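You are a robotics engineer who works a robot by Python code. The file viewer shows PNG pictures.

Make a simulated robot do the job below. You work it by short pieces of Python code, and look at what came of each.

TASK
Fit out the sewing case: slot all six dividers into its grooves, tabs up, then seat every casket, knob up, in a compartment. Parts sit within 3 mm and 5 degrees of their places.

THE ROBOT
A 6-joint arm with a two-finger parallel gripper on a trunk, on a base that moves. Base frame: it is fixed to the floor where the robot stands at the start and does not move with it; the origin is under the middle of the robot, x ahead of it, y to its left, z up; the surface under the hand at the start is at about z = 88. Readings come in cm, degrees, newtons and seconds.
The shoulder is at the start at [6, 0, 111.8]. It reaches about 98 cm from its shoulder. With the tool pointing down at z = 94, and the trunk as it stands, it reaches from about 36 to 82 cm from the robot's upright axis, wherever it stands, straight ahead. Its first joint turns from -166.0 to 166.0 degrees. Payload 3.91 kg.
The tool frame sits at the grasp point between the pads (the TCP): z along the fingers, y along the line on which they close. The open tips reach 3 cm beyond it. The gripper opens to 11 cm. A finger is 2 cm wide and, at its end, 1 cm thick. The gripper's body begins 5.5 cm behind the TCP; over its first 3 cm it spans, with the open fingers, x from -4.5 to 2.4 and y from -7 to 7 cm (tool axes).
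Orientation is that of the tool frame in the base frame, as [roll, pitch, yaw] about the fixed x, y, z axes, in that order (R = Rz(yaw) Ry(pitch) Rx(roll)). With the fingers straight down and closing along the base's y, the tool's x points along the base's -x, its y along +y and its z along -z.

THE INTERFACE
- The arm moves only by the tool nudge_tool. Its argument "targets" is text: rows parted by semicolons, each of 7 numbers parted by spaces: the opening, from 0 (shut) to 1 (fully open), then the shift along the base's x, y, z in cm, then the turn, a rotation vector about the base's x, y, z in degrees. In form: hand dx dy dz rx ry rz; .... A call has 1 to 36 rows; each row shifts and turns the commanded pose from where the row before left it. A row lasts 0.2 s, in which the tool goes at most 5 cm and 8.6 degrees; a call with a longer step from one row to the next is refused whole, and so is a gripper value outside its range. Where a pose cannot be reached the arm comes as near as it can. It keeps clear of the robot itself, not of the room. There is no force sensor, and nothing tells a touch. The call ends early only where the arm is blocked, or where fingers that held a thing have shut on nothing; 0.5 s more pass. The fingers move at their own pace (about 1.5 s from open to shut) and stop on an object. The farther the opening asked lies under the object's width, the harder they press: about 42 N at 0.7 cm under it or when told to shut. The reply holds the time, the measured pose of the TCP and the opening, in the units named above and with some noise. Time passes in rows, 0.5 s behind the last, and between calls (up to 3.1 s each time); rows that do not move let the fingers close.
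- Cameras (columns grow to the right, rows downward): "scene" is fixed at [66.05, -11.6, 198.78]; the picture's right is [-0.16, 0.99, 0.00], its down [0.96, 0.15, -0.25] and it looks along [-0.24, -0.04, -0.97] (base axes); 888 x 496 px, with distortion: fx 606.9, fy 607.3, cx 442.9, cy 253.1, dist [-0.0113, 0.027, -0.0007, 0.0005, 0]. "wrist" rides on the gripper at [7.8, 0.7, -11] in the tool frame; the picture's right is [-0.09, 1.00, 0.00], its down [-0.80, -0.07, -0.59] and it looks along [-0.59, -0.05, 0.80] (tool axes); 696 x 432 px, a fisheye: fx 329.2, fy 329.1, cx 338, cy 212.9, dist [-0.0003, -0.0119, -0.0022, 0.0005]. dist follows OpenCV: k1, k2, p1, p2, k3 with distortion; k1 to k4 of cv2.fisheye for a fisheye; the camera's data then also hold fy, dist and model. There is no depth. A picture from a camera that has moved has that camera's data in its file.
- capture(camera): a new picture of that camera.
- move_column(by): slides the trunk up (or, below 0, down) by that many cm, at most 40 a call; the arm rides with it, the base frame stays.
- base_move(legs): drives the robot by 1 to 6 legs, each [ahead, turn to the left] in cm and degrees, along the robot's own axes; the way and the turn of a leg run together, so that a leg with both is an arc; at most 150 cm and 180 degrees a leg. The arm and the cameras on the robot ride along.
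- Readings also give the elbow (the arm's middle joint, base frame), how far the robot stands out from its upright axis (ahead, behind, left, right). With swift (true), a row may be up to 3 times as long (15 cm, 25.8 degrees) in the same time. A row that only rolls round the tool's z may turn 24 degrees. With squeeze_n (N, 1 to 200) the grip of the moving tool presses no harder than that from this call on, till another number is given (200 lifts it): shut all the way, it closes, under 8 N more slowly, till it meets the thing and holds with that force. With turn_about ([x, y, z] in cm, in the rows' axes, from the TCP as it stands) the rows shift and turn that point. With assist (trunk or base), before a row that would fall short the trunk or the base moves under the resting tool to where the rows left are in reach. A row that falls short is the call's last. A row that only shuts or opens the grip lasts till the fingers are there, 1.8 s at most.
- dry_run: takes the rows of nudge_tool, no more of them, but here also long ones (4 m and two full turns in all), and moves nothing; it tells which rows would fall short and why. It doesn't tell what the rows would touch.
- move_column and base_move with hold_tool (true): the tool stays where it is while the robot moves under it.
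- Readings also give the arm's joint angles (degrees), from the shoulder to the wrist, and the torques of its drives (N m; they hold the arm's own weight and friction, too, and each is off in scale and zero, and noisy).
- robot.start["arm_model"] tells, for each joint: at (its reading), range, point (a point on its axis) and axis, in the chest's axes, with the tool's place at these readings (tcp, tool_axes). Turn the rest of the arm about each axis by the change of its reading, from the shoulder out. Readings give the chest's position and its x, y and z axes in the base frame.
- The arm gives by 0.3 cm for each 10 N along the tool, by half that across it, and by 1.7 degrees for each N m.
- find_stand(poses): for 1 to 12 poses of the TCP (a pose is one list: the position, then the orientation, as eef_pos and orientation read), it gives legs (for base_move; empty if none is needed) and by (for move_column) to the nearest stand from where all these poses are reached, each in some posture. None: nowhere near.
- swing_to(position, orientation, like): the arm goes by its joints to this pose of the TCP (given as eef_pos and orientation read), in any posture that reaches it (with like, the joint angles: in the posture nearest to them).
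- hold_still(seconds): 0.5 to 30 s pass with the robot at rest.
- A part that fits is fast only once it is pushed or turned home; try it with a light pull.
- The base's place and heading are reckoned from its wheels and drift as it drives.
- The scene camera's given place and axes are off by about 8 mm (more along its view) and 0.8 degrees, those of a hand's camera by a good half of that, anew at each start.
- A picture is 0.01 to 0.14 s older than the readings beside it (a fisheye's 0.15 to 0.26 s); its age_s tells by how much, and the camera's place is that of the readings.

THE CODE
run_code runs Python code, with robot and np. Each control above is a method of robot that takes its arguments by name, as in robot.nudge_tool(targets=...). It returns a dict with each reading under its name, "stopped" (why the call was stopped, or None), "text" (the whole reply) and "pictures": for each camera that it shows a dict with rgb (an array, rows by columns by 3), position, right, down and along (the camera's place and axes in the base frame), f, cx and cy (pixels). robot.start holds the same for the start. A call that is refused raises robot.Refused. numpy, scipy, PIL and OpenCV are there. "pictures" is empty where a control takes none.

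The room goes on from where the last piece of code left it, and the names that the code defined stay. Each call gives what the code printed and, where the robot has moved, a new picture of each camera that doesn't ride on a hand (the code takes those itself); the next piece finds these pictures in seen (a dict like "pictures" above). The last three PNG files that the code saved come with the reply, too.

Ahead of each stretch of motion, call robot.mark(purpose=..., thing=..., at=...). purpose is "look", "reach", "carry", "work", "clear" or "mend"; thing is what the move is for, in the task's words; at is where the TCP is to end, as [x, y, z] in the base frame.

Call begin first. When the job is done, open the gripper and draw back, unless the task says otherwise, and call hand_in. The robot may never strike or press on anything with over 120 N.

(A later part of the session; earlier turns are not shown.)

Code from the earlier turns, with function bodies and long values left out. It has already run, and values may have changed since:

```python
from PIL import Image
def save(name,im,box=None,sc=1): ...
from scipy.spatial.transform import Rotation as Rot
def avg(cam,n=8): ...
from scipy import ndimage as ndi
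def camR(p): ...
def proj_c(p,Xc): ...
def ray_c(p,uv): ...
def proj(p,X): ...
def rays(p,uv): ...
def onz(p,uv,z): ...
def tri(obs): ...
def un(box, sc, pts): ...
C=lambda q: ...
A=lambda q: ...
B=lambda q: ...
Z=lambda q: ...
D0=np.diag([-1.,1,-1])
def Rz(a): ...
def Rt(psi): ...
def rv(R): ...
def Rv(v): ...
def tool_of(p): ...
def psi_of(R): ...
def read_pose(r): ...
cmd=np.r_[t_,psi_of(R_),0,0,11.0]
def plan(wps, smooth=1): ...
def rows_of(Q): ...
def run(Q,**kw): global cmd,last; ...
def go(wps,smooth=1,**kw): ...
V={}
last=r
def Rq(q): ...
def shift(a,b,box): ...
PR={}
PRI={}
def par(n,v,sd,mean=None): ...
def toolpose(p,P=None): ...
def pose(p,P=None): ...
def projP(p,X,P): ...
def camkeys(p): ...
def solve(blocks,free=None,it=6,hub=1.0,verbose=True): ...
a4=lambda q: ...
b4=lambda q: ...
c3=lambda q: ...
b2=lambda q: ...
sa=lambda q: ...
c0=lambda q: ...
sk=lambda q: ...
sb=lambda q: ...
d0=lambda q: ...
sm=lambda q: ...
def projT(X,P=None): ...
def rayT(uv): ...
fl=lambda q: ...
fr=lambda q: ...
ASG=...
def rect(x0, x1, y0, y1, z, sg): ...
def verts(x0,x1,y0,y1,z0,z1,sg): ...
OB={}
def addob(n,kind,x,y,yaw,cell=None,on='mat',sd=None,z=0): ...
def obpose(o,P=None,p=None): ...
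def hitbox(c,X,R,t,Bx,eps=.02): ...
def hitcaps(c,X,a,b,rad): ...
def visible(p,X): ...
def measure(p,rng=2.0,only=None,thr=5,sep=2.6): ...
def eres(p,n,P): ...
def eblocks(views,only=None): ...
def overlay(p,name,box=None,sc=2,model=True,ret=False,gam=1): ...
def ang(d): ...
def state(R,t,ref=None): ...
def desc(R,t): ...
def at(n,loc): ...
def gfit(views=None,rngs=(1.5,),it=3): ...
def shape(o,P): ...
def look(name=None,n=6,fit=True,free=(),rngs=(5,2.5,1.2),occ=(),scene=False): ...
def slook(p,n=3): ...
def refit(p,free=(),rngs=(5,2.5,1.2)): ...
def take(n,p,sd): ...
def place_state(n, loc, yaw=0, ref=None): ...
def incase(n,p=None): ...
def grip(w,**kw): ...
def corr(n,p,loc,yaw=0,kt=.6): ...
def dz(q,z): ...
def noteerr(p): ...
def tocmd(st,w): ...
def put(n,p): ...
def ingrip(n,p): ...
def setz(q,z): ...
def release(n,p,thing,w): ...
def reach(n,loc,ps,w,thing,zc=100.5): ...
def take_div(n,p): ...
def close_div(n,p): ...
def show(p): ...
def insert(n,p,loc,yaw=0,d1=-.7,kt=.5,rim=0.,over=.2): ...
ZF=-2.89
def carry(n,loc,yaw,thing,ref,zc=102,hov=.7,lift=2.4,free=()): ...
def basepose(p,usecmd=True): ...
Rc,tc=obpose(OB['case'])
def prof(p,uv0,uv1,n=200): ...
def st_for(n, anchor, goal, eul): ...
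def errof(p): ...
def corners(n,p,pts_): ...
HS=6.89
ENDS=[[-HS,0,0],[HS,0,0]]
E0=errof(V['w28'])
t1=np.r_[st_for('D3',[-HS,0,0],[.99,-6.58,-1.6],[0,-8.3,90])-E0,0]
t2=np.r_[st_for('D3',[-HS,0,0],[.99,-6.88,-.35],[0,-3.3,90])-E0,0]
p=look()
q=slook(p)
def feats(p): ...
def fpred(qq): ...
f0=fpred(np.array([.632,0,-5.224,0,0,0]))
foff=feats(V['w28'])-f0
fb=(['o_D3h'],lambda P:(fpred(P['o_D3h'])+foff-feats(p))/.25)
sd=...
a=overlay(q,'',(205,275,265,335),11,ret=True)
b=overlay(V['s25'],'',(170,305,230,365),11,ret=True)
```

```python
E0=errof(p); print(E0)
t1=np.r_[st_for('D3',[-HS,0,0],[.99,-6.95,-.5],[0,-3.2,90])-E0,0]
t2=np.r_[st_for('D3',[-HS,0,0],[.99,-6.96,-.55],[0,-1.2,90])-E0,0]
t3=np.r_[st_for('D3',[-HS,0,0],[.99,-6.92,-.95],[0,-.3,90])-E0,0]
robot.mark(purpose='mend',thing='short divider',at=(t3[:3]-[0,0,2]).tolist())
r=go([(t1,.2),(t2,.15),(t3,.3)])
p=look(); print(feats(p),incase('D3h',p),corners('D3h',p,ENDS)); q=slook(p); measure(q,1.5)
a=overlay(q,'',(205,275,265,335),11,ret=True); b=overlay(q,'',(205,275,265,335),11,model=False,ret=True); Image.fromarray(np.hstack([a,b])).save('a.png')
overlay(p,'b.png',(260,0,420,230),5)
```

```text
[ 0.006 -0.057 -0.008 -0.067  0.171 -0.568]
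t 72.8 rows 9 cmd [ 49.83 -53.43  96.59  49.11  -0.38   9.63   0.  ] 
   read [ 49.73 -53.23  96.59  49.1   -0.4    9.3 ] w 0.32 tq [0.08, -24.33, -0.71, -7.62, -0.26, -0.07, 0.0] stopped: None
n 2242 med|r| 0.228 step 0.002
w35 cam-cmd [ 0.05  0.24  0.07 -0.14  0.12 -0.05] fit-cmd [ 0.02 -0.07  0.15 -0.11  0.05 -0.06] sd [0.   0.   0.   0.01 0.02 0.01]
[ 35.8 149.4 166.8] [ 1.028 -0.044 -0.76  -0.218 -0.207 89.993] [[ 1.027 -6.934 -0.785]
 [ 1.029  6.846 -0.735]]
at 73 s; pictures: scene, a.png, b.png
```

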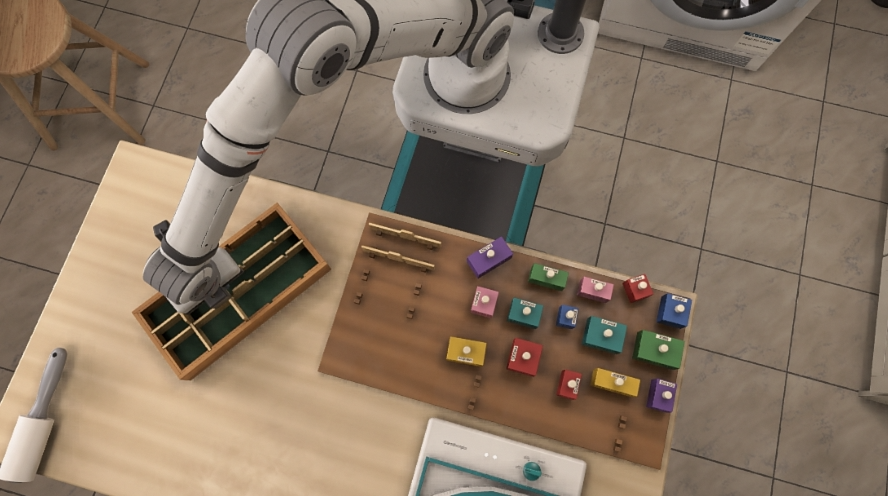

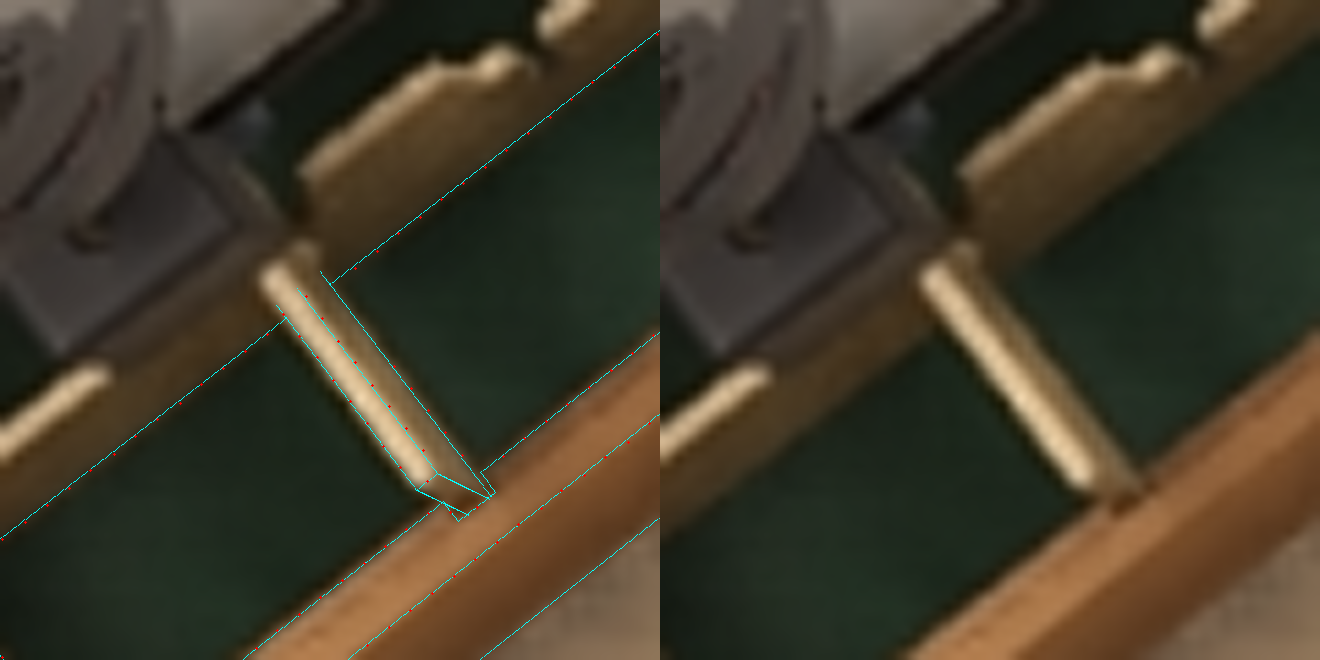

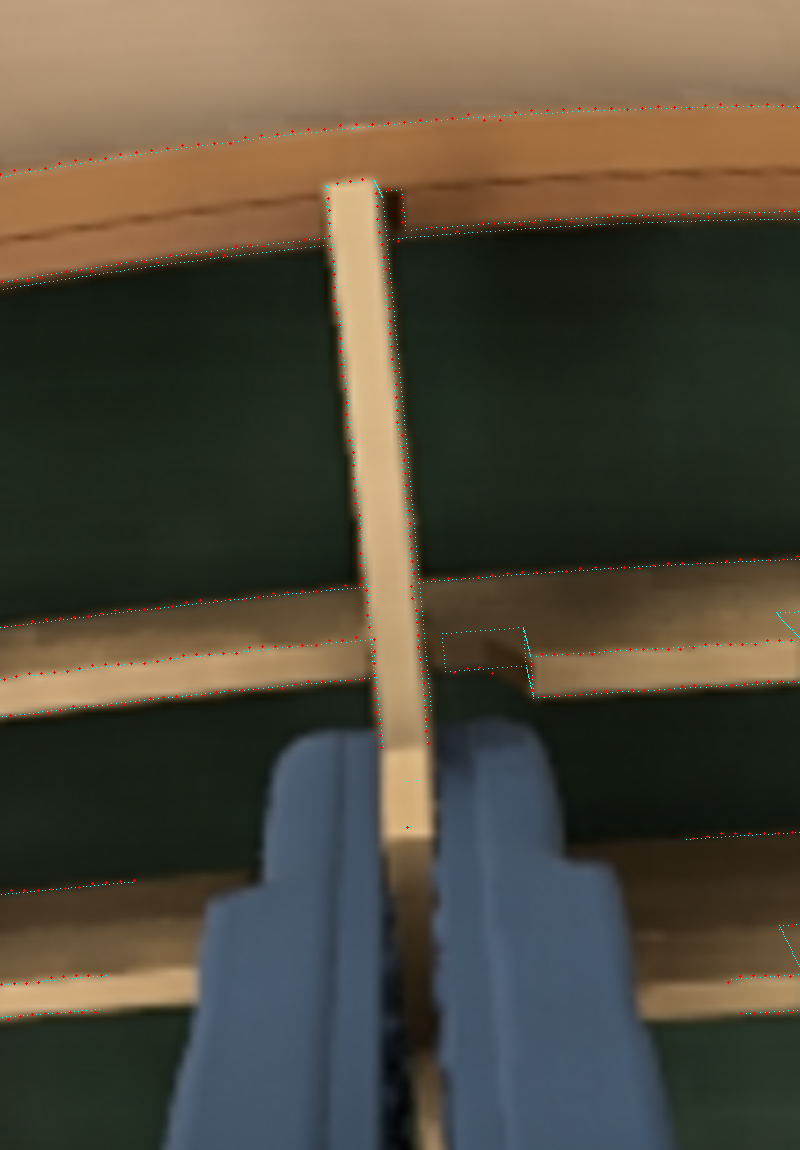

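```python
tg=corr('D3',p,[1.0,-.02,ZF-.1],90,0)
robot.mark(purpose='carry',thing='short divider',at=tg[:3].tolist())
r=go([(tg,.5)])
p=look(); print(feats(p),incase('D3h',p),corners('D3h',p,ENDS)); q=show(p)
```

```text
t 74.5 rows 7 cmd [ 49.83 -53.39  94.36  49.12  -0.38   9.63   0.  ] 
   read [ 49.77 -53.26  94.5   49.    -0.6    9.1 ] w 0.32 tq [0.14, -22.31, -0.49, -6.11, -0.01, 0.4, 0.08] stopped: None
n 2365 med|r| 0.272 step 0.0008
w37 cam-cmd [ 0.14  0.23  0.11 -0.13 -0.11 -0.05] fit-cmd [ 0.04 -0.02  0.14 -0.11  0.04  0.07] sd [0.   0.   0.   0.01 0.02 0.01]
[ 35.5 149.4 166.8] [ 0.981  0.022 -2.997 -0.225 -0.081 90.001] [[ 0.982 -6.868 -3.006]
 [ 0.981  6.912 -2.987]]
at 74 s; pictures: scene, a.png, b.png
```

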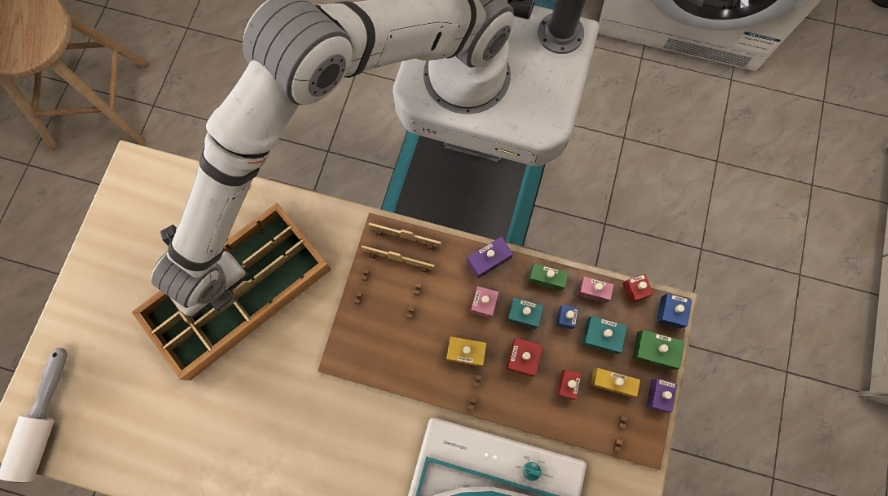

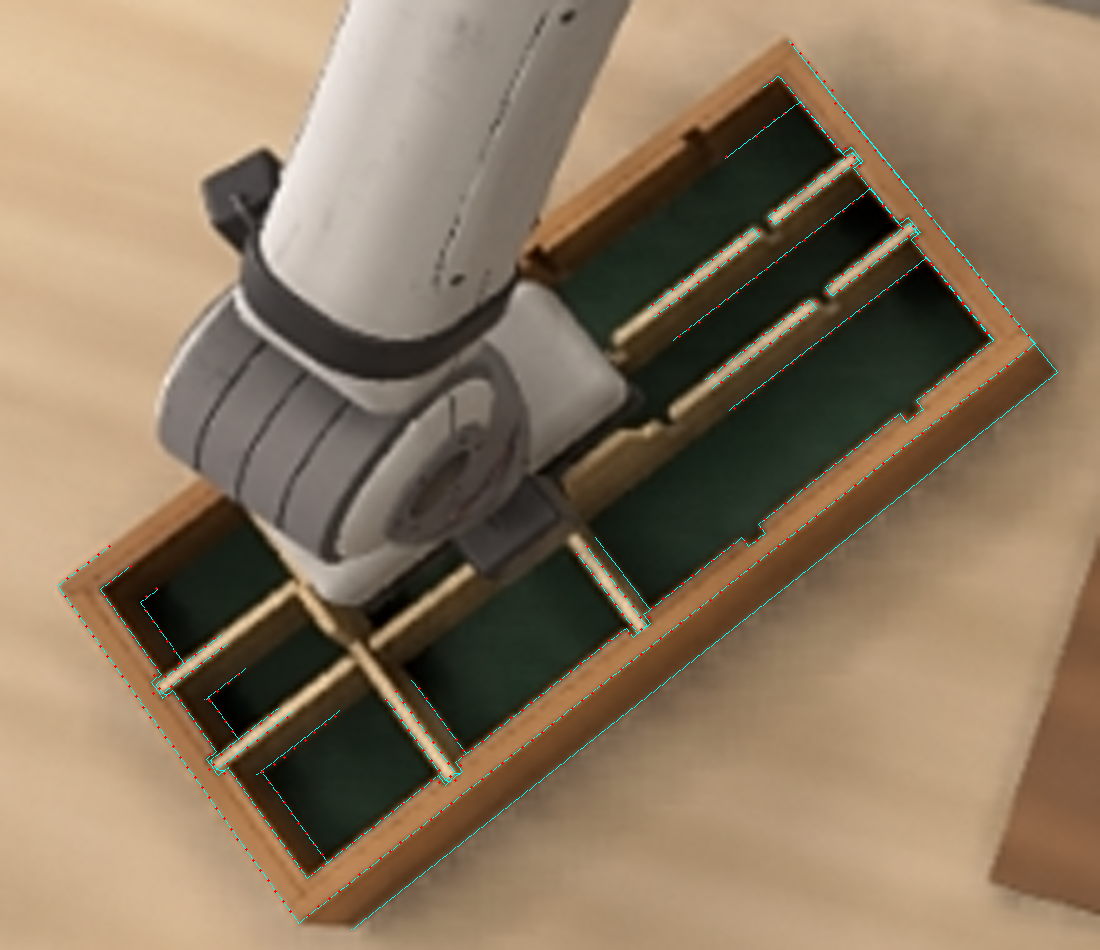

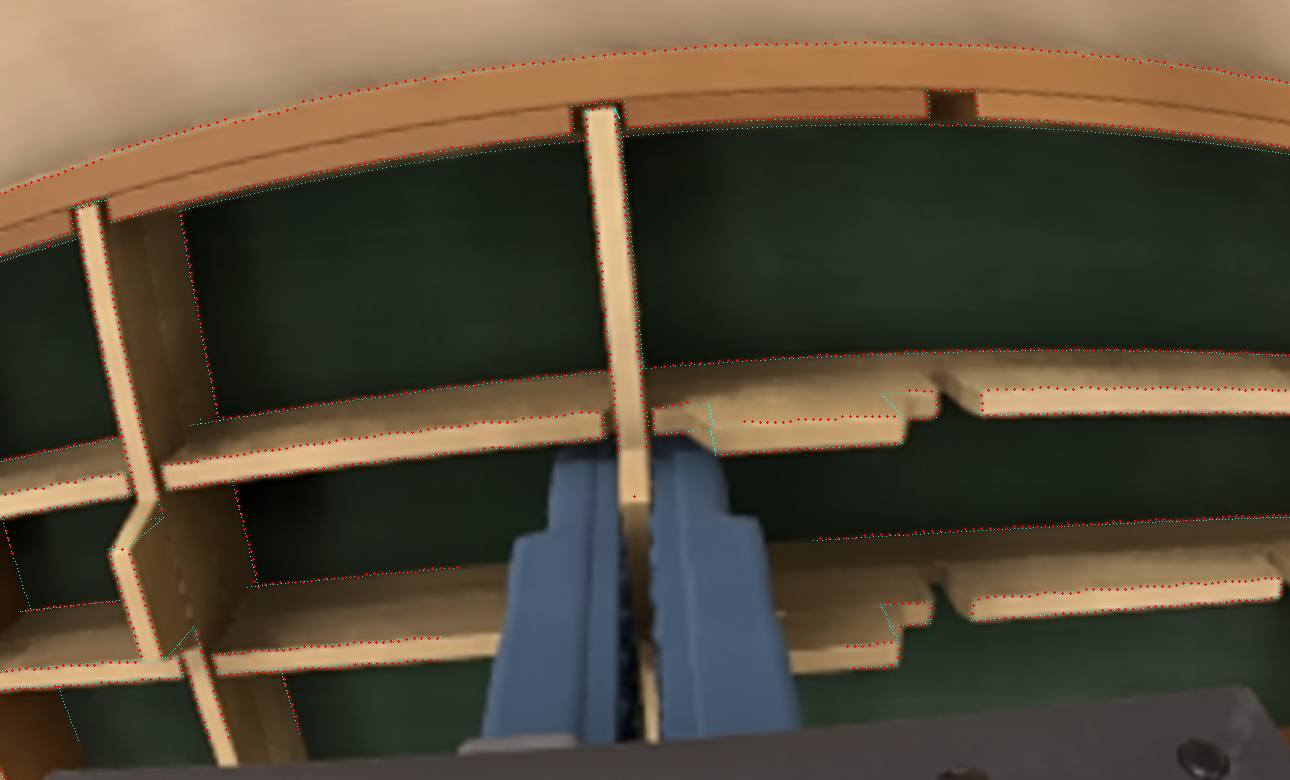

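```python
_shape3=shape
def shape(o,P):
    E,Bx=_shape3(o,P)
    if o['kind']=='short':
        E[[1,3,5,7,9,11],6]=9
    return E,Bx
def fixdiv(n): PRI['o_'+n]=(np.r_[PR['o_'+n][:2],.075,0,0,PR['o_'+n][5]],np.array([.1,.1,.03,1.5,.05,.4])); PR['o_'+n][2]=.075
def carry_short(n,u,free=(),zc=102):
    tg=tocmd(st_for(n,[-HS,0,0],[u,-6.8,.55],[0,-3,90]),0); tg[3]=49+(tg[3]-49+180)%360-180
    robot.mark(purpose='carry',thing='short divider',at=(tg[:3]+[0,0,-3.8]).tolist())
    r=go([(dz(cmd,2.4),1.25),(setz(cmd,zc),3.5),(dz(tg,4),4.9),(tg,1.35)])
    p=look(free=free); print('in case',incase(n+'h',p),corners(n+'h',p,ENDS),feats(p),fpred(PR['o_'+n+'h'])+foff); noteerr(p)
    for f in free: print('   ',f,incase(f))
    return p
def reach(n,loc,ps,w,thing,zc=100.5,side=(0,0)):
    g=tocmd(np.r_[at(n,loc),ps,0,0],w)
    robot.mark(purpose='reach',thing=thing,at=g[:3].tolist())
    up=setz(cmd,zc); up[:2]+=side
    r=go([(up,2.3),(setz(g,zc),4.9),(g,1.9)])
    p=look(); print('in grip',ingrip(n,p)); noteerr(p); return p
release('D3',p,'short divider',2.2); fixdiv('D3c')
p=reach('D2',[-.5,0,5.3],PR['o_D2'][5],2.2,'short divider',zc=99.7,side=(Rc@[0,.45,0])[:2])
overlay(p,'c.png',(230,0,560,260),4)
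e=ingrip('D2',p)
if abs(e[0]-.5)<.3 and abs(e[1])<.4 and close_div('D2',p):
    p=carry_short('D2',-4.01,free=['D3c','D4c','L1c','L2c']); q=show(p); overlay(p,'b.png',(260,0,420,200),6)
```

```text
t 75.2 rows 1 cmd [ 49.83 -53.39  94.36  49.12  -0.38   9.63   2.2 ] 
   read [ 49.66 -53.17  94.21  49.1   -0.2    9.7 ] w 2.2 tq [0.56, -24.11, -0.36, -8.09, -0.35, 0.12, -0.06] stopped: None
t 78.7 rows 15 cmd [ 38.76 -24.61  94.01  83.4   -0.04   0.26   2.2 ] 
   read [ 38.66 -24.52  93.97  83.5    0.2    0.  ] w 2.2 tq [0.24, -15.96, -0.39, -4.7, -0.04, 0.08, -0.01] stopped: None
n 419 med|r| 0.291 step 0.0009
w39 cam-cmd [0.   0.14 0.13 0.25 0.25 0.13] fit-cmd [ 0.05 -0.18 -0.07  0.24  0.34  0.09] sd [0.   0.01 0.01 0.1  0.07 0.03]
in grip [ 0.526  0.111 -5.378 -0.349  0.068 -0.281]
in hand D2 [ 0.526  0.111 -5.378 -0.349  0.068 -0.281]
t 79.5 rows 2 cmd [ 38.65 -24.6   94.01  83.4   -0.04   0.26   0.  ] 
   read [ 38.75 -24.56  93.95  83.5    0.2    0.  ] w 0.31 tq [0.21, -15.5, -0.5, -5.19, -0.1, 0.06, -0.05] stopped: None
t 83.0 rows 15 cmd [ 45.87 -50.49  98.61  48.96  -0.21  -2.79   0.  ] 
   read [ 45.82 -50.43  98.54  49.2   -0.1   -3.  ] w 0.29 tq [0.53, -21.59, 0.03, -7.63, 0.03, -0.06, -0.06] stopped: None
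n 2263 med|r| 0.217 step 0.0065
w40 cam-cmd [0.   0.03 0.04 0.08 0.13 0.21] fit-cmd [-0.03 -0.11  0.02  0.1   0.06  0.12] sd [0.01 0.   0.   0.01 0.03 0.01]
   D3c [ 50.104 -53.166   0.071   0.366  -0.     49.011] [0.066 0.076 0.03  0.177 0.05  0.056]
   D4c [ 56.026 -58.623   0.074   0.613   0.005  48.949] [0.043 0.034 0.028 0.257 0.05  0.074]
   L1c [ 47.968 -54.259  -0.014  -0.225  -0.03  -40.914] [0.011 0.008 0.018 0.139 0.044 0.022]
   L2c [ 50.172 -51.61    0.098  -0.334   0.035 -40.85 ] [0.012 0.014 0.017 0.276 0.046 0.033]
in case [-3.921 -0.015  0.834 -0.047 -3.023 90.095] [[-3.909 -6.895  0.47 ]
 [-3.932  6.866  1.197]] [ 31.7 144.1 164.8] [ 32.099 144.974 166.033]
    D3c [ 0.961  0.022 -2.907  0.366 -0.    89.941]
    D4c [ 9.01  -0.22  -2.904  0.613  0.005 89.879]
    L1c [ 0.063 -2.203 -2.992 -0.225 -0.03   0.016]
    L2c [-0.007  1.243 -2.881 -0.334  0.035  0.081]
at 83 s; pictures: scene, c.png, a.png, b.png
```

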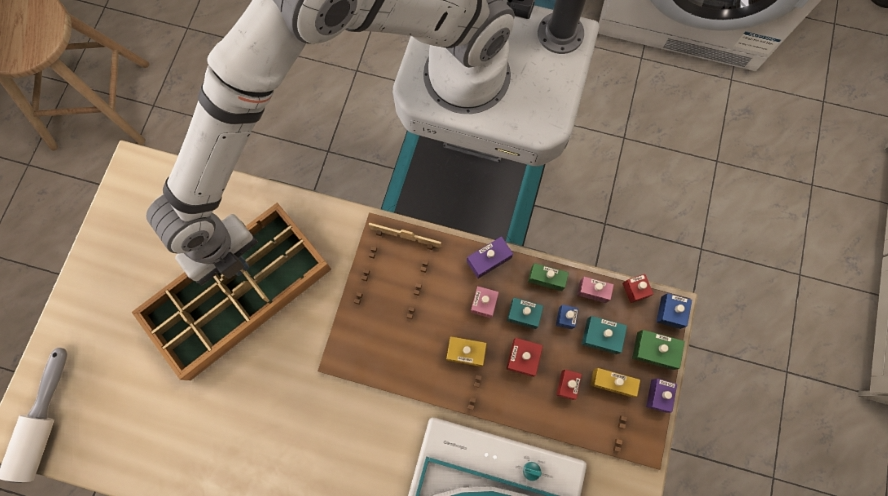

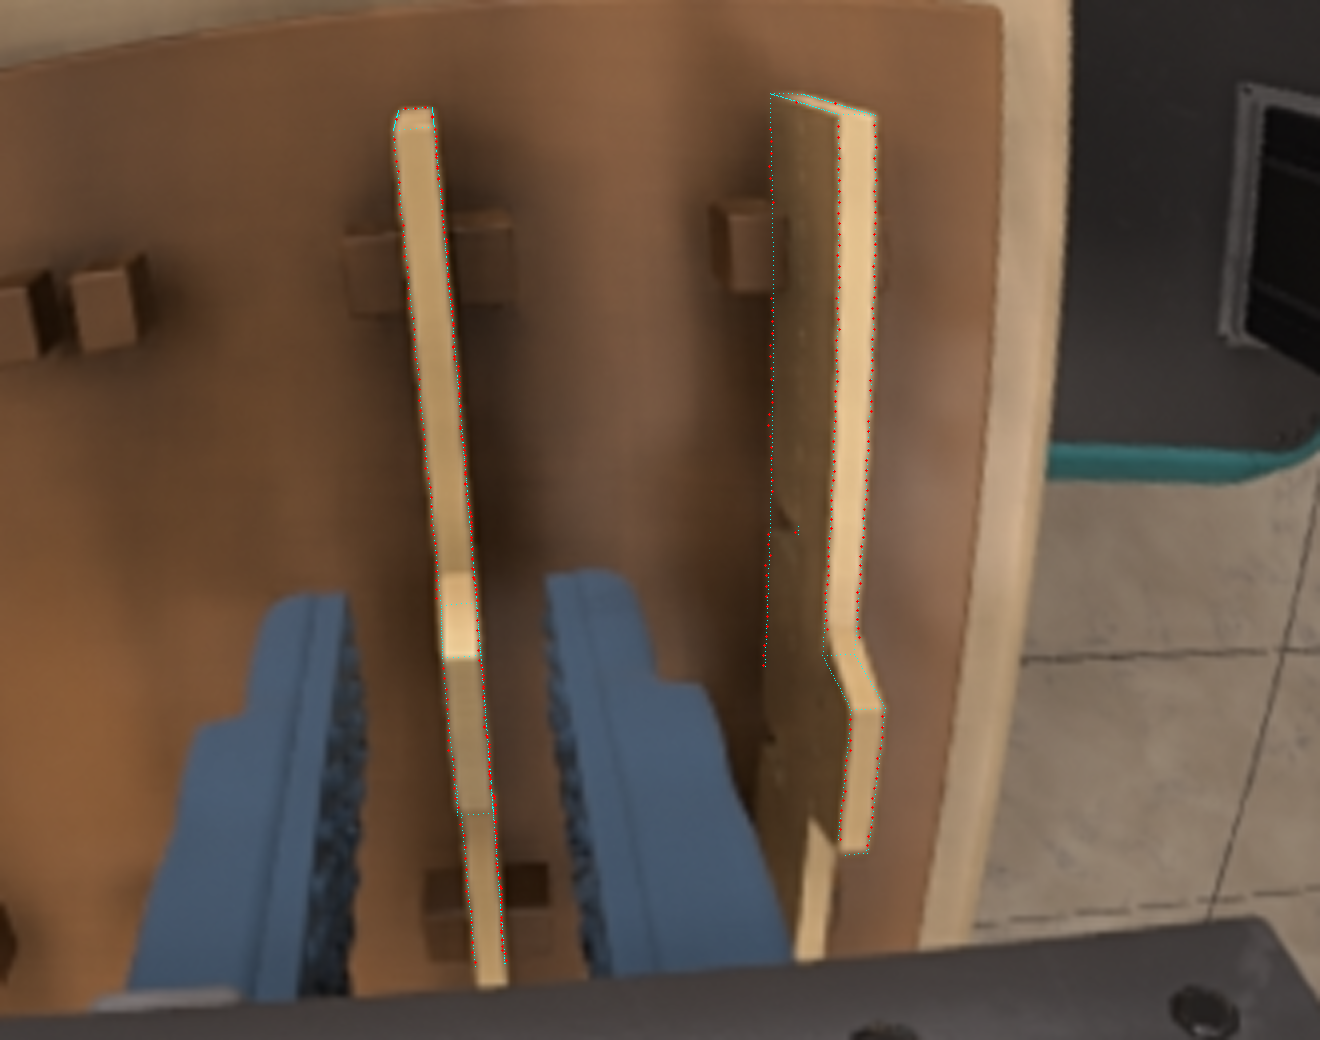

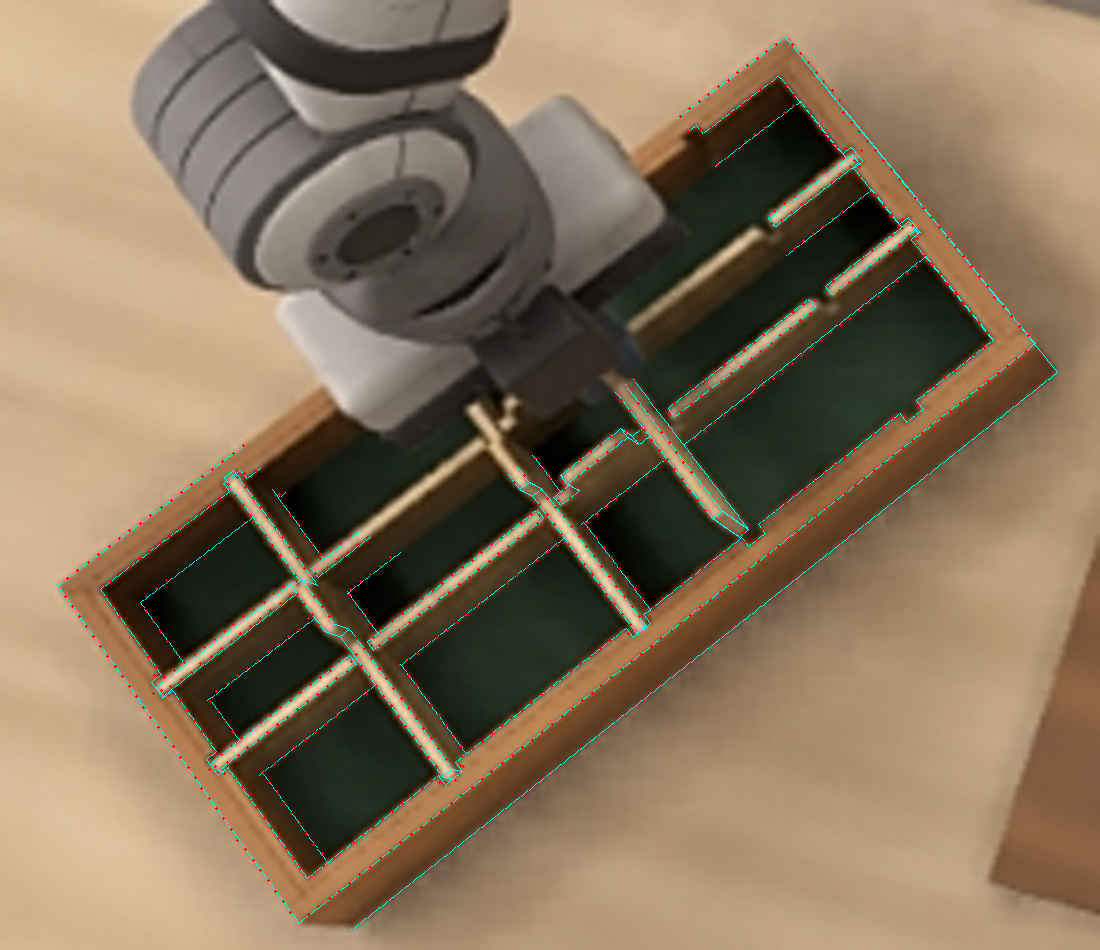

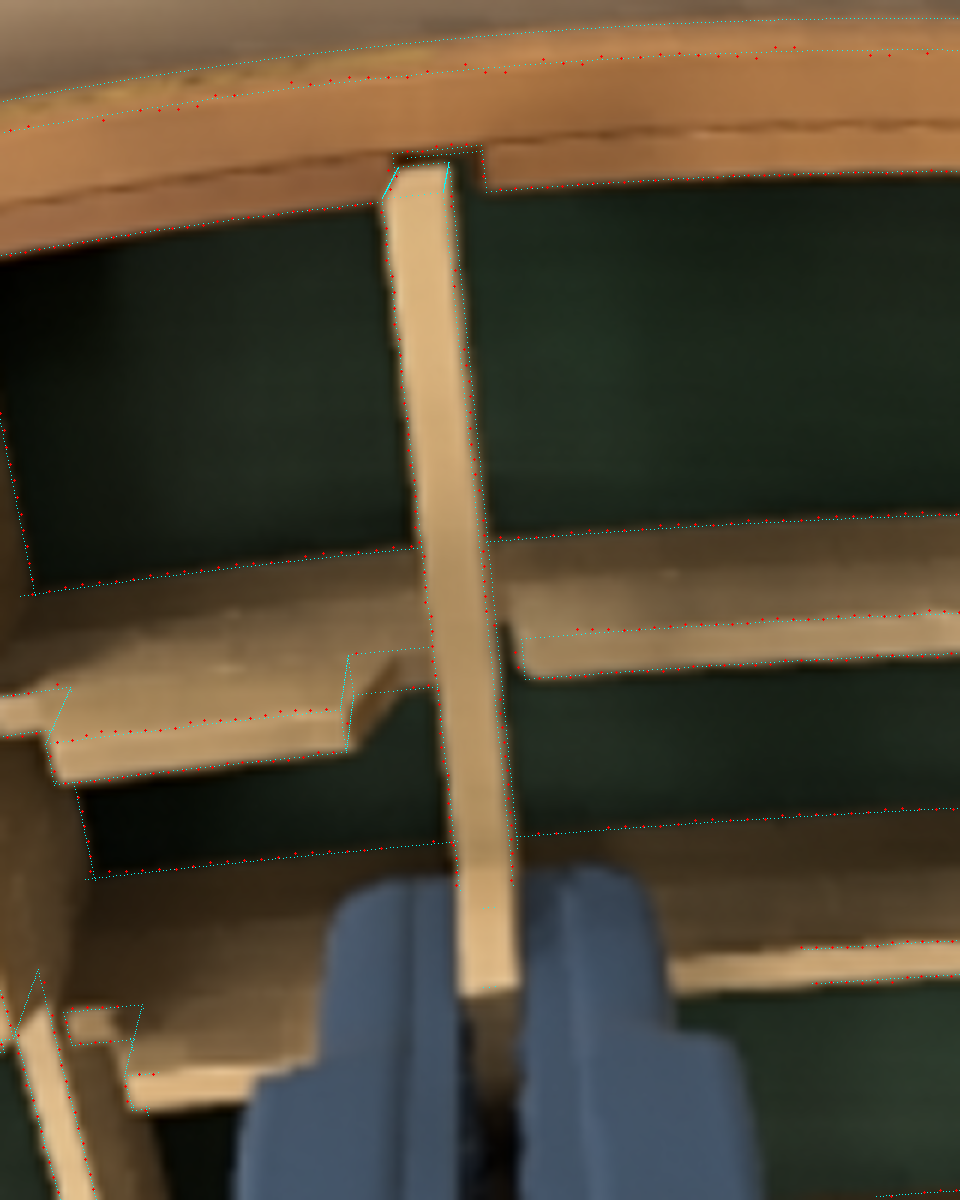

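```python
def insert_short(n,p,u):
    E0=errof(p); f0=feats(p); tq0=np.array(last['joint torques'])
    T=lambda v,z,a:np.r_[st_for(n,[-HS,0,0],[u,v,z],[0,a,90])-E0,0]
    r=go([(T(-6.8,.3,-3),.3),(T(-6.8,-.25,-3),.3),(T(-6.94,-.4,-2.8),.3),(T(-6.95,-.55,-1.2),.2),(T(-6.92,-.95,-.2),.3)])
    p=look(); c=corners(n+'h',p,ENDS); dt=np.array(r['joint torques'])-tq0; df=feats(p)-f0
    print('mouth',incase(n+'h',p),c,'dtq',dt,'dfeat',df)
    if r['stopped'] or c[:,2].max()>-.55 or abs(df[2])>.7 or dt[1]>3 or abs(dt[0])>2.5:
        print('NOT ENTERED'); return p,False
    e=incase(n+'h',p); tg=corr(n,p,[(u+e[0])/2,(e[1]-.02)/2,ZF-.17+(e[2]+.93)/2],90,0)
    r=go([(tg,.6)])
    p=look(); e=incase(n+'h',p); print('home',e,'dtq',np.array(r['joint torques'])-tq0,feats(p)-f0)
    return p,abs(e[2]-ZF)<.15
p,ok=insert_short('D2',p,-4.0); print(ok); q=show(p)
```

```text
t 85.3 rows 10 cmd [ 45.97 -50.25  96.89  48.87  -0.16   0.03   0.  ] 
   read [ 46.06 -50.2   96.69  49.     0.1   -0.4 ] w 0.29 tq [-0.08, -21.63, -0.49, -8.16, 0.11, -0.41, -0.1] stopped: None
n 2174 med|r| 0.211 step 0.0017
w42 cam-cmd [ 0.14  0.18 -0.08  0.13  0.25  0.05] fit-cmd [ 0.   -0.11 -0.02  0.12  0.12 -0.05] sd [0.   0.   0.   0.01 0.02 0.01]
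mouth [-3.98   0.003 -0.963  0.052 -0.378 90.014] [[-3.978 -6.887 -1.009]
 [-3.981  6.893 -0.918]] dtq [-0.61 -0.04 -0.52 -0.53  0.08 -0.35 -0.04] dfeat [0.  0.2 0.1]
t 86.9 rows 6 cmd [ 45.96 -50.25  94.77  48.85  -0.16   0.03   0.  ] 
   read [ 46.02 -50.22  94.95  49.    -0.2   -0.  ] w 0.29 tq [1.06, -20.11, -0.05, -5.87, -0.26, -0.28, -0.01] stopped: None
n 2196 med|r| 0.211 step 0.0011
w43 cam-cmd [-0.02  0.08  0.18  0.21  0.09  0.29] fit-cmd [ 0.04 -0.08  0.18  0.14 -0.04  0.23] sd [0.   0.   0.   0.01 0.02 0.01]
home [-3.975  0.013 -2.875 -0.102 -0.09  90.026] dtq [ 0.53  1.48 -0.08  1.76 -0.29 -0.22  0.05] [0.1 0.1 0.3]
True
at 87 s; pictures: scene, a.png, b.png
```

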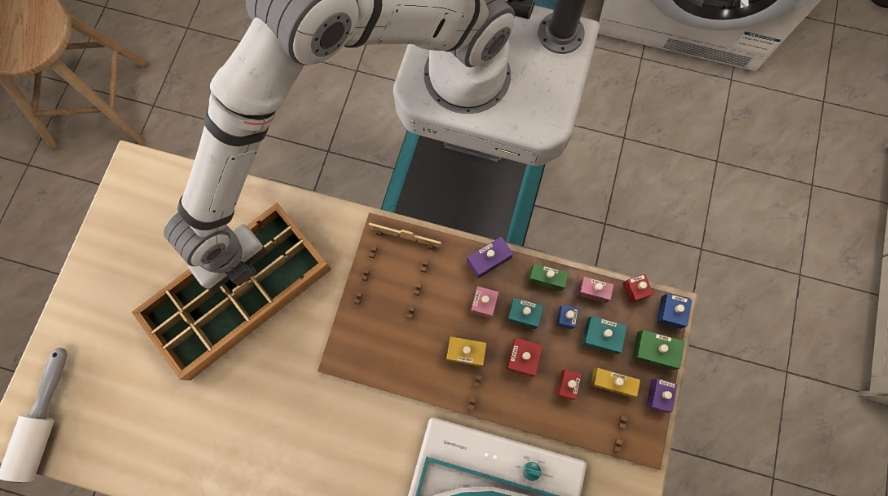

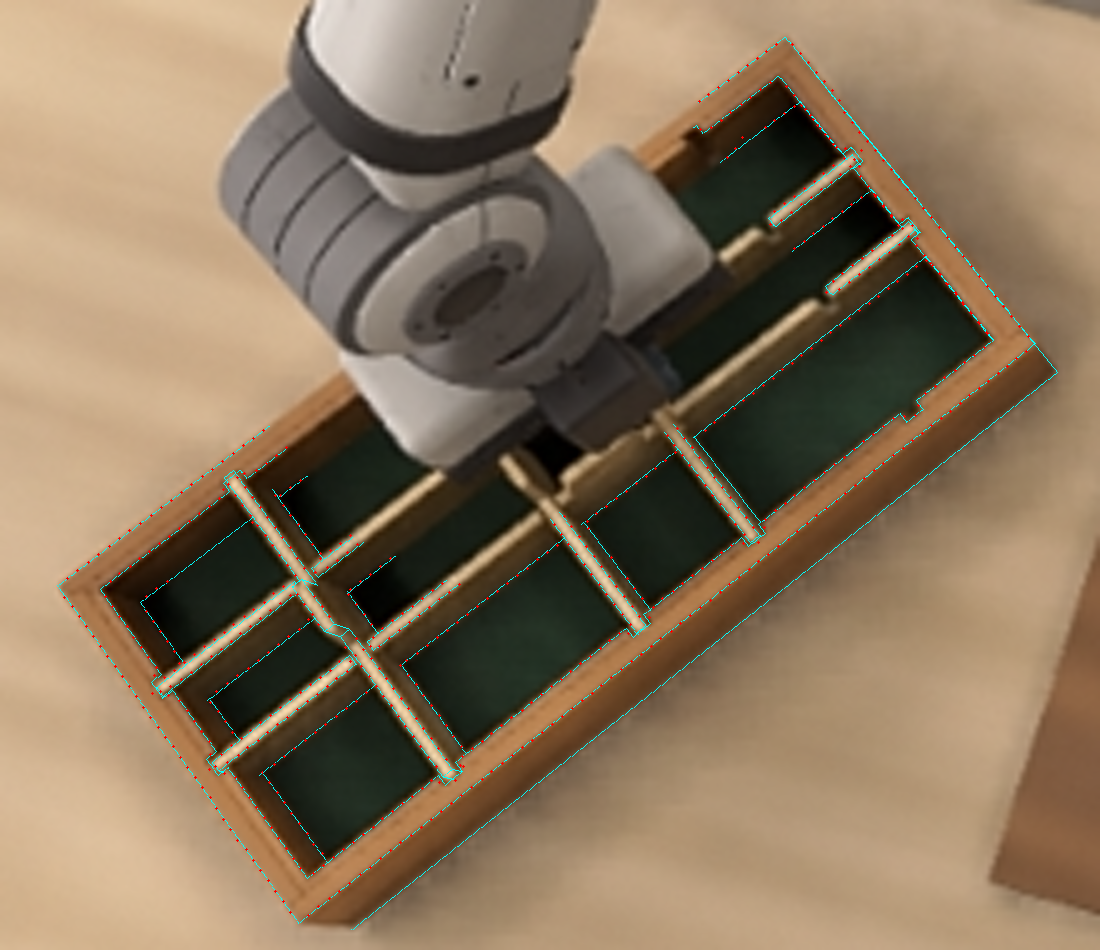

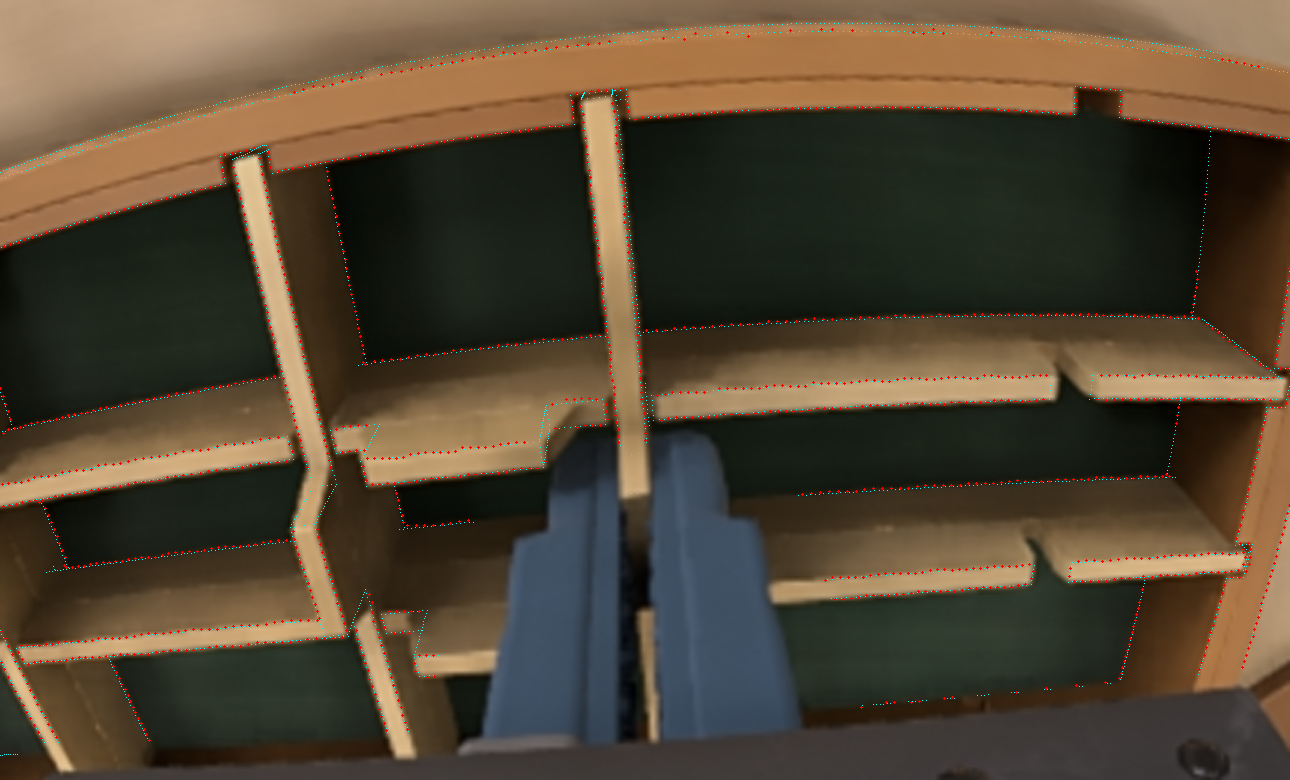

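```python
def shape(o,P):
    E,Bx=_shape3(o,P)
    if o['kind']=='short' and o['on']=='tool': E[[1,3,5,7,9,11],6]=9
    return E,Bx
release('D2',p,'short divider',2.2); fixdiv('D2c')
p=reach('D1',[-.5,0,5.3],PR['o_D1'][5],2.2,'short divider',zc=99.7)
overlay(p,'c.png',(230,0,460,260),4)
e=ingrip('D1',p)
if abs(e[0]-.5)<.25 and abs(e[1])<.4 and close_div('D1',p):
    PR['o_D4c'][:2]=at('case',[9.02,-.05,0])[:2]
    p=carry_short('D1',-11.0,free=['D2c','D3c','L1c','L2c']); q=show(p); overlay(p,'b.png',(260,0,420,200),6)
```

```text
t 87.4 rows 1 cmd [ 45.96 -50.25  94.77  48.85  -0.16   0.03   2.2 ] 
   read [ 45.85 -50.2   94.85  49.    -0.2   -0.  ] w 2.22 tq [-0.02, -21.9, -0.06, -7.48, 0.0, -0.08, -0.03] stopped: None
t 93.2 rows 27 cmd [ 34.31 -23.08  93.96 -96.64  -0.09   0.31   2.2 ] 
   read [ 34.23 -23.14  93.65 -96.3   -0.1   -0.  ] w 2.22 tq [0.07, -13.35, -0.23, -4.18, 0.07, -0.07, -0.1] stopped: None
n 154 med|r| 0.245 step 0.0003
w45 cam-cmd [-0.12 -0.14 -0.15  0.2   0.11  0.03] fit-cmd [ 0.05 -0.02 -0.3   0.27  0.11  0.07] sd [0.01 0.01 0.04 0.11 0.11 0.05]
in grip [ 0.637 -0.015 -5.094  0.166  0.047 -0.236]
in hand D1 [ 0.637 -0.015 -5.094  0.166  0.047 -0.236]
t 94.0 rows 1 cmd [ 34.31 -23.08  93.96 -96.64  -0.09   0.31   0.  ] 
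   read [ 34.23 -23.13  93.6  -96.3   -0.1   -0.  ] w 0.3 tq [0.33, -13.8, -0.21, -4.36, -0.03, 0.03, 0.02] stopped: None
t 99.8 rows 27 cmd [ 40.52 -45.92  98.38  48.95  -0.2   -2.76   0.  ] 
   read [ 40.43 -45.85  98.52  49.    -0.    -3.  ] w 0.3 tq [1.17, -18.98, -0.47, -7.27, 0.09, -0.08, -0.1] stopped: None
n 2046 med|r| 0.218 step 0.0017
w46 cam-cmd [0.04 0.18 0.06 0.14 0.22 0.13] fit-cmd [-0.1  -0.12  0.16  0.07  0.17  0.17] sd [0.   0.01 0.01 0.03 0.03 0.01]
   D2c [ 46.338 -49.993   0.048   0.276   0.016  48.926] [0.017 0.01  0.023 0.184 0.049 0.051]
   D3c [ 50.034 -53.254   0.068   0.453  -0.004  48.952] [0.024 0.016 0.027 0.268 0.05  0.073]
   L1c [ 47.907 -54.267   0.066  -0.126   0.029 -40.822] [0.014 0.008 0.019 0.148 0.045 0.025]
   L2c [ 50.196 -51.609   0.064  -0.059   0.04  -40.785] [0.018 0.011 0.02  0.222 0.045 0.037]
in case [-11.012  -0.038   1.028   0.063  -2.969  90.053] [[-11.005  -6.919   0.671]
 [-11.018   6.842   1.385]] [ 30.  148.4 169.8] [ 35.364 149.823 171.515]
    D2c [-3.963 -0.047 -2.93   0.276  0.016 89.856]
    D3c [ 0.966 -0.09  -2.911  0.453 -0.004 89.882]
    L1c [ 0.022 -2.249 -2.913 -0.126  0.029  0.108]
    L2c [ 0.01   1.26  -2.915 -0.059  0.04   0.145]
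at 100 s; pictures: scene, c.png, a.png, b.png
```

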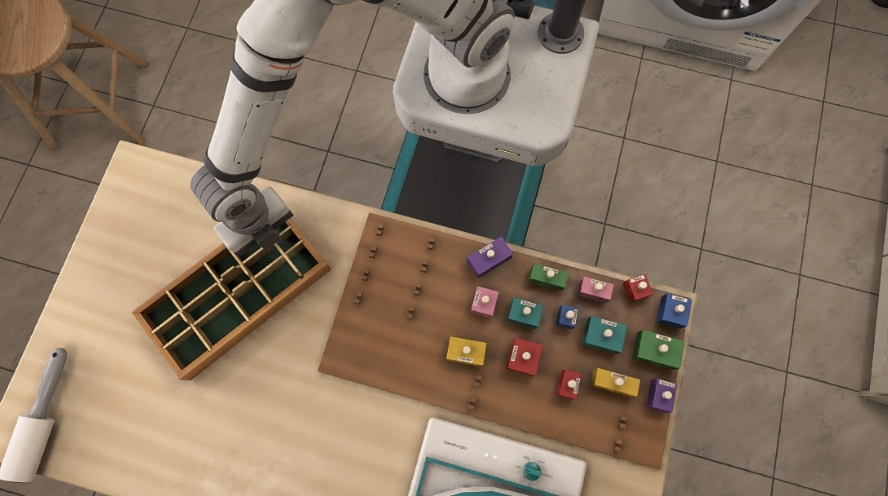

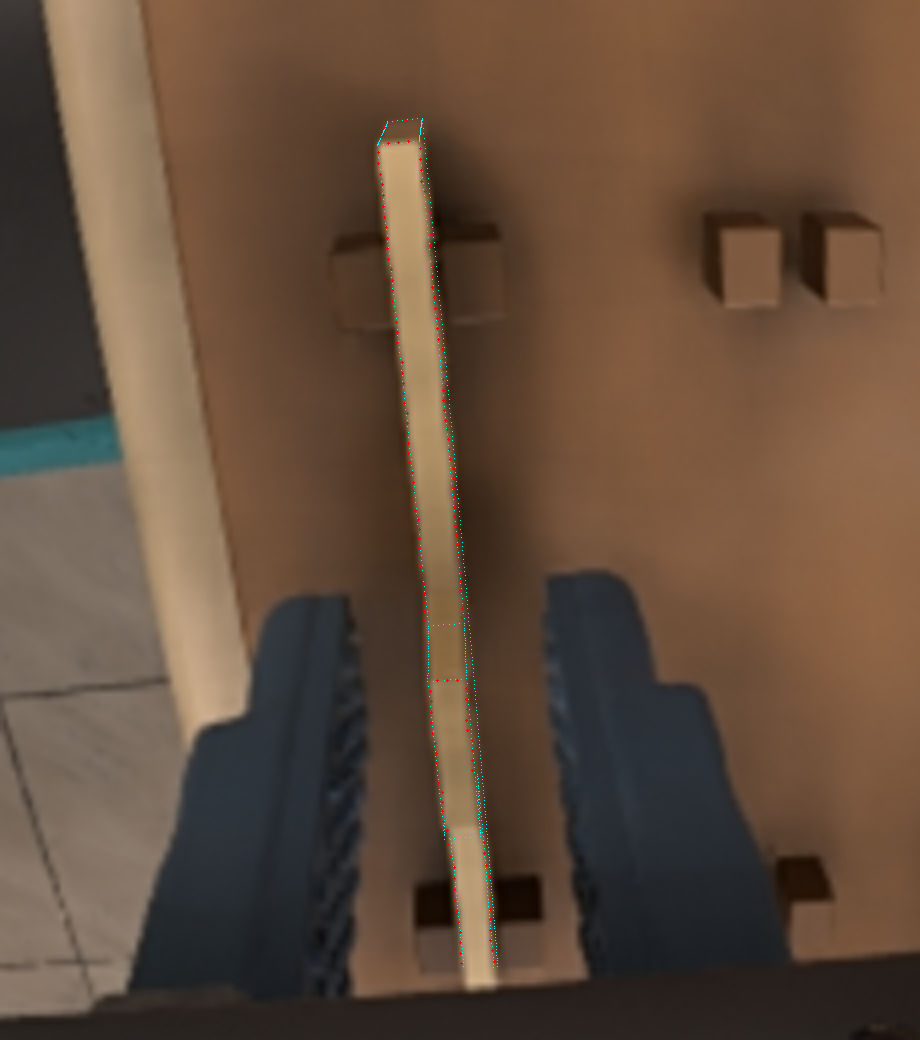

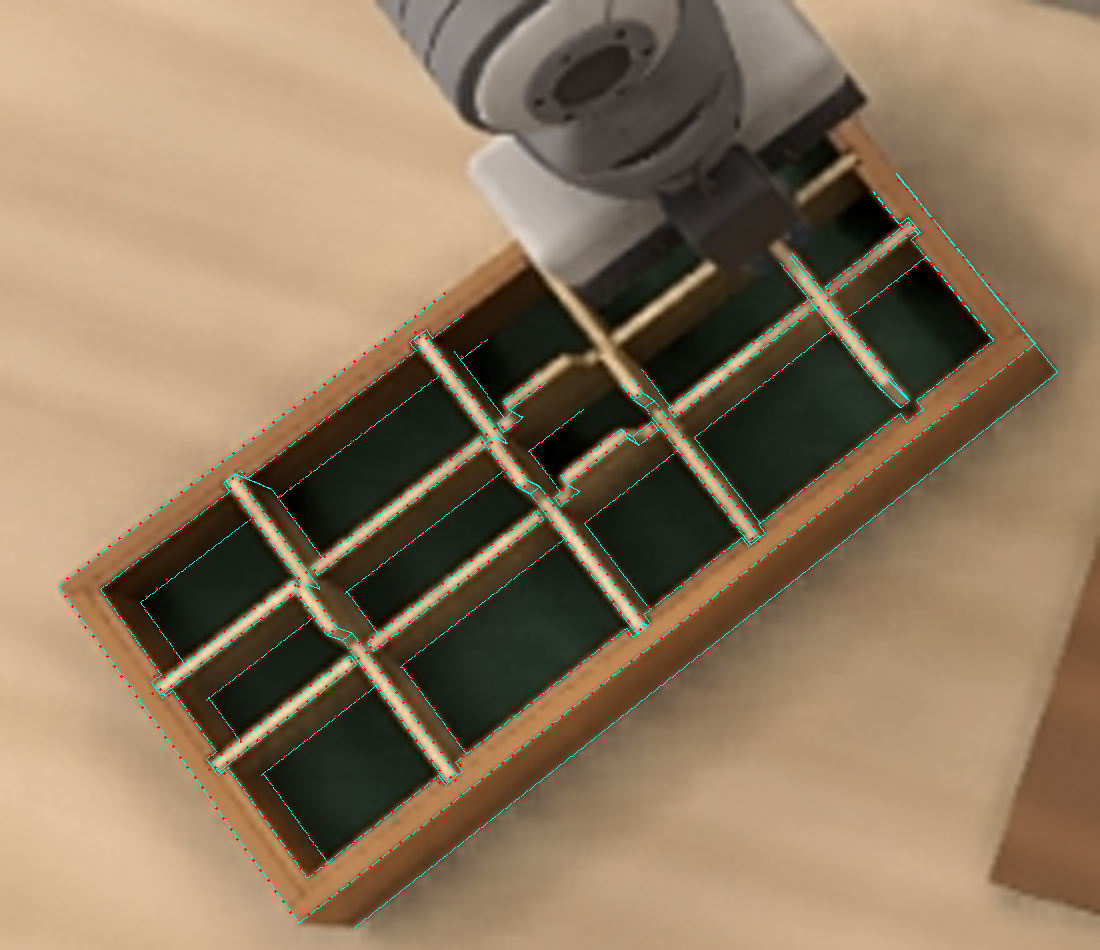

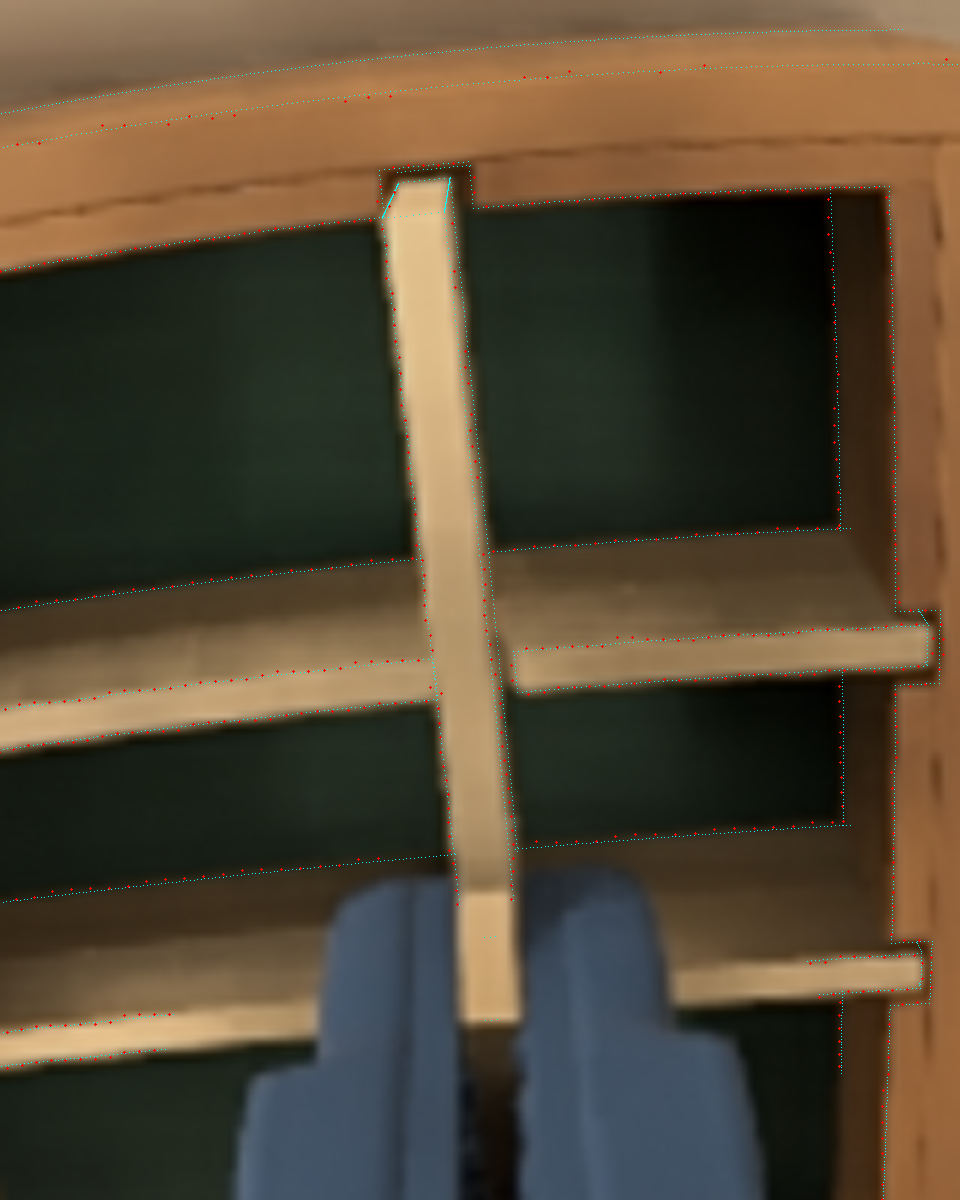

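```python
p,ok=insert_short('D1',p,-10.99); print(ok); q=show(p)
for k in ASG: print(k,ASG[k],PR['o_'+k][[0,1,5]])
overlay(V['w13'],'c.png',(420,0,680,240),5,model=False)
```

```text
t 102.3 rows 11 cmd [ 40.7  -45.74  96.46  48.9   -0.27   0.01   0.  ] 
   read [ 40.6  -45.69  96.33  49.    -0.1   -0.6 ] w 0.3 tq [0.18, -19.04, 0.12, -6.68, -0.09, -0.18, -0.04] stopped: None
n 1982 med|r| 0.204 step 0.0007
w48 cam-cmd [ 0.    0.03 -0.09  0.12  0.2  -0.21] fit-cmd [-0.12 -0.16 -0.04  0.11  0.09 -0.21] sd [0.   0.   0.   0.03 0.02 0.01]
mouth [-10.97   -0.035  -1.119  -0.08   -0.573  90.037] [[-10.966  -6.925  -1.188]
 [-10.975   6.854  -1.05 ]] dtq [-0.99 -0.06  0.59  0.59 -0.18 -0.1   0.06] dfeat [1.6 0.  0. ]
t 103.7 rows 6 cmd [ 40.69 -45.73  94.43  48.86  -0.27   0.01   0.  ] 
   read [ 40.48 -45.57  94.79  49.    -0.4   -0.2 ] w 0.3 tq [0.43, -16.13, -0.17, -2.96, -0.03, 0.62, -0.06] stopped: None
n 1917 med|r| 0.204 step 0.0003
w49 cam-cmd [-0.07  0.2   0.24  0.2  -0.1   0.2 ] fit-cmd [-0.14 -0.09  0.22  0.13 -0.01  0.24] sd [0.   0.   0.   0.03 0.02 0.01]
home [-11.036  -0.025  -2.901  -0.176  -0.122  90.024] dtq [-0.74  2.85  0.3   4.31 -0.12  0.7   0.04] [5.1 0.  0. ]
True
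purpleL (3, 0) [ 36.14   -7.63  130.681]
greenS (1, 1) [38.133  3.348 83.301]
pinkM (2, 0) [44.509 -7.415 -6.655]
tealM (4, 0) [45.377 -0.007 83.682]
blueS (0, 1) [44.83   7.529 -3.841]
yellowM (1, 0) [53.728 -9.362 89.119]
redL (4, 2) [53.107  0.86  -6.592]
redM (2, 1) [56.581  9.094 -6.541]
pinkS (4, 1) [39.13  12.013 83.536]
redS (0, 0) [ 37.706  19.612 116.711]
blueM (2, 2) [40.808 26.365 83.463]
tealL (1, 2) [47.042 14.356 83.403]
greenL (3, 2) [48.164 24.026 83.326]
yellowL (3, 1) [54.971 16.966 83.387]
purpleM (0, 2) [55.934 25.137 83.473]
at 104 s; pictures: scene, a.png, b.png, c.png
```

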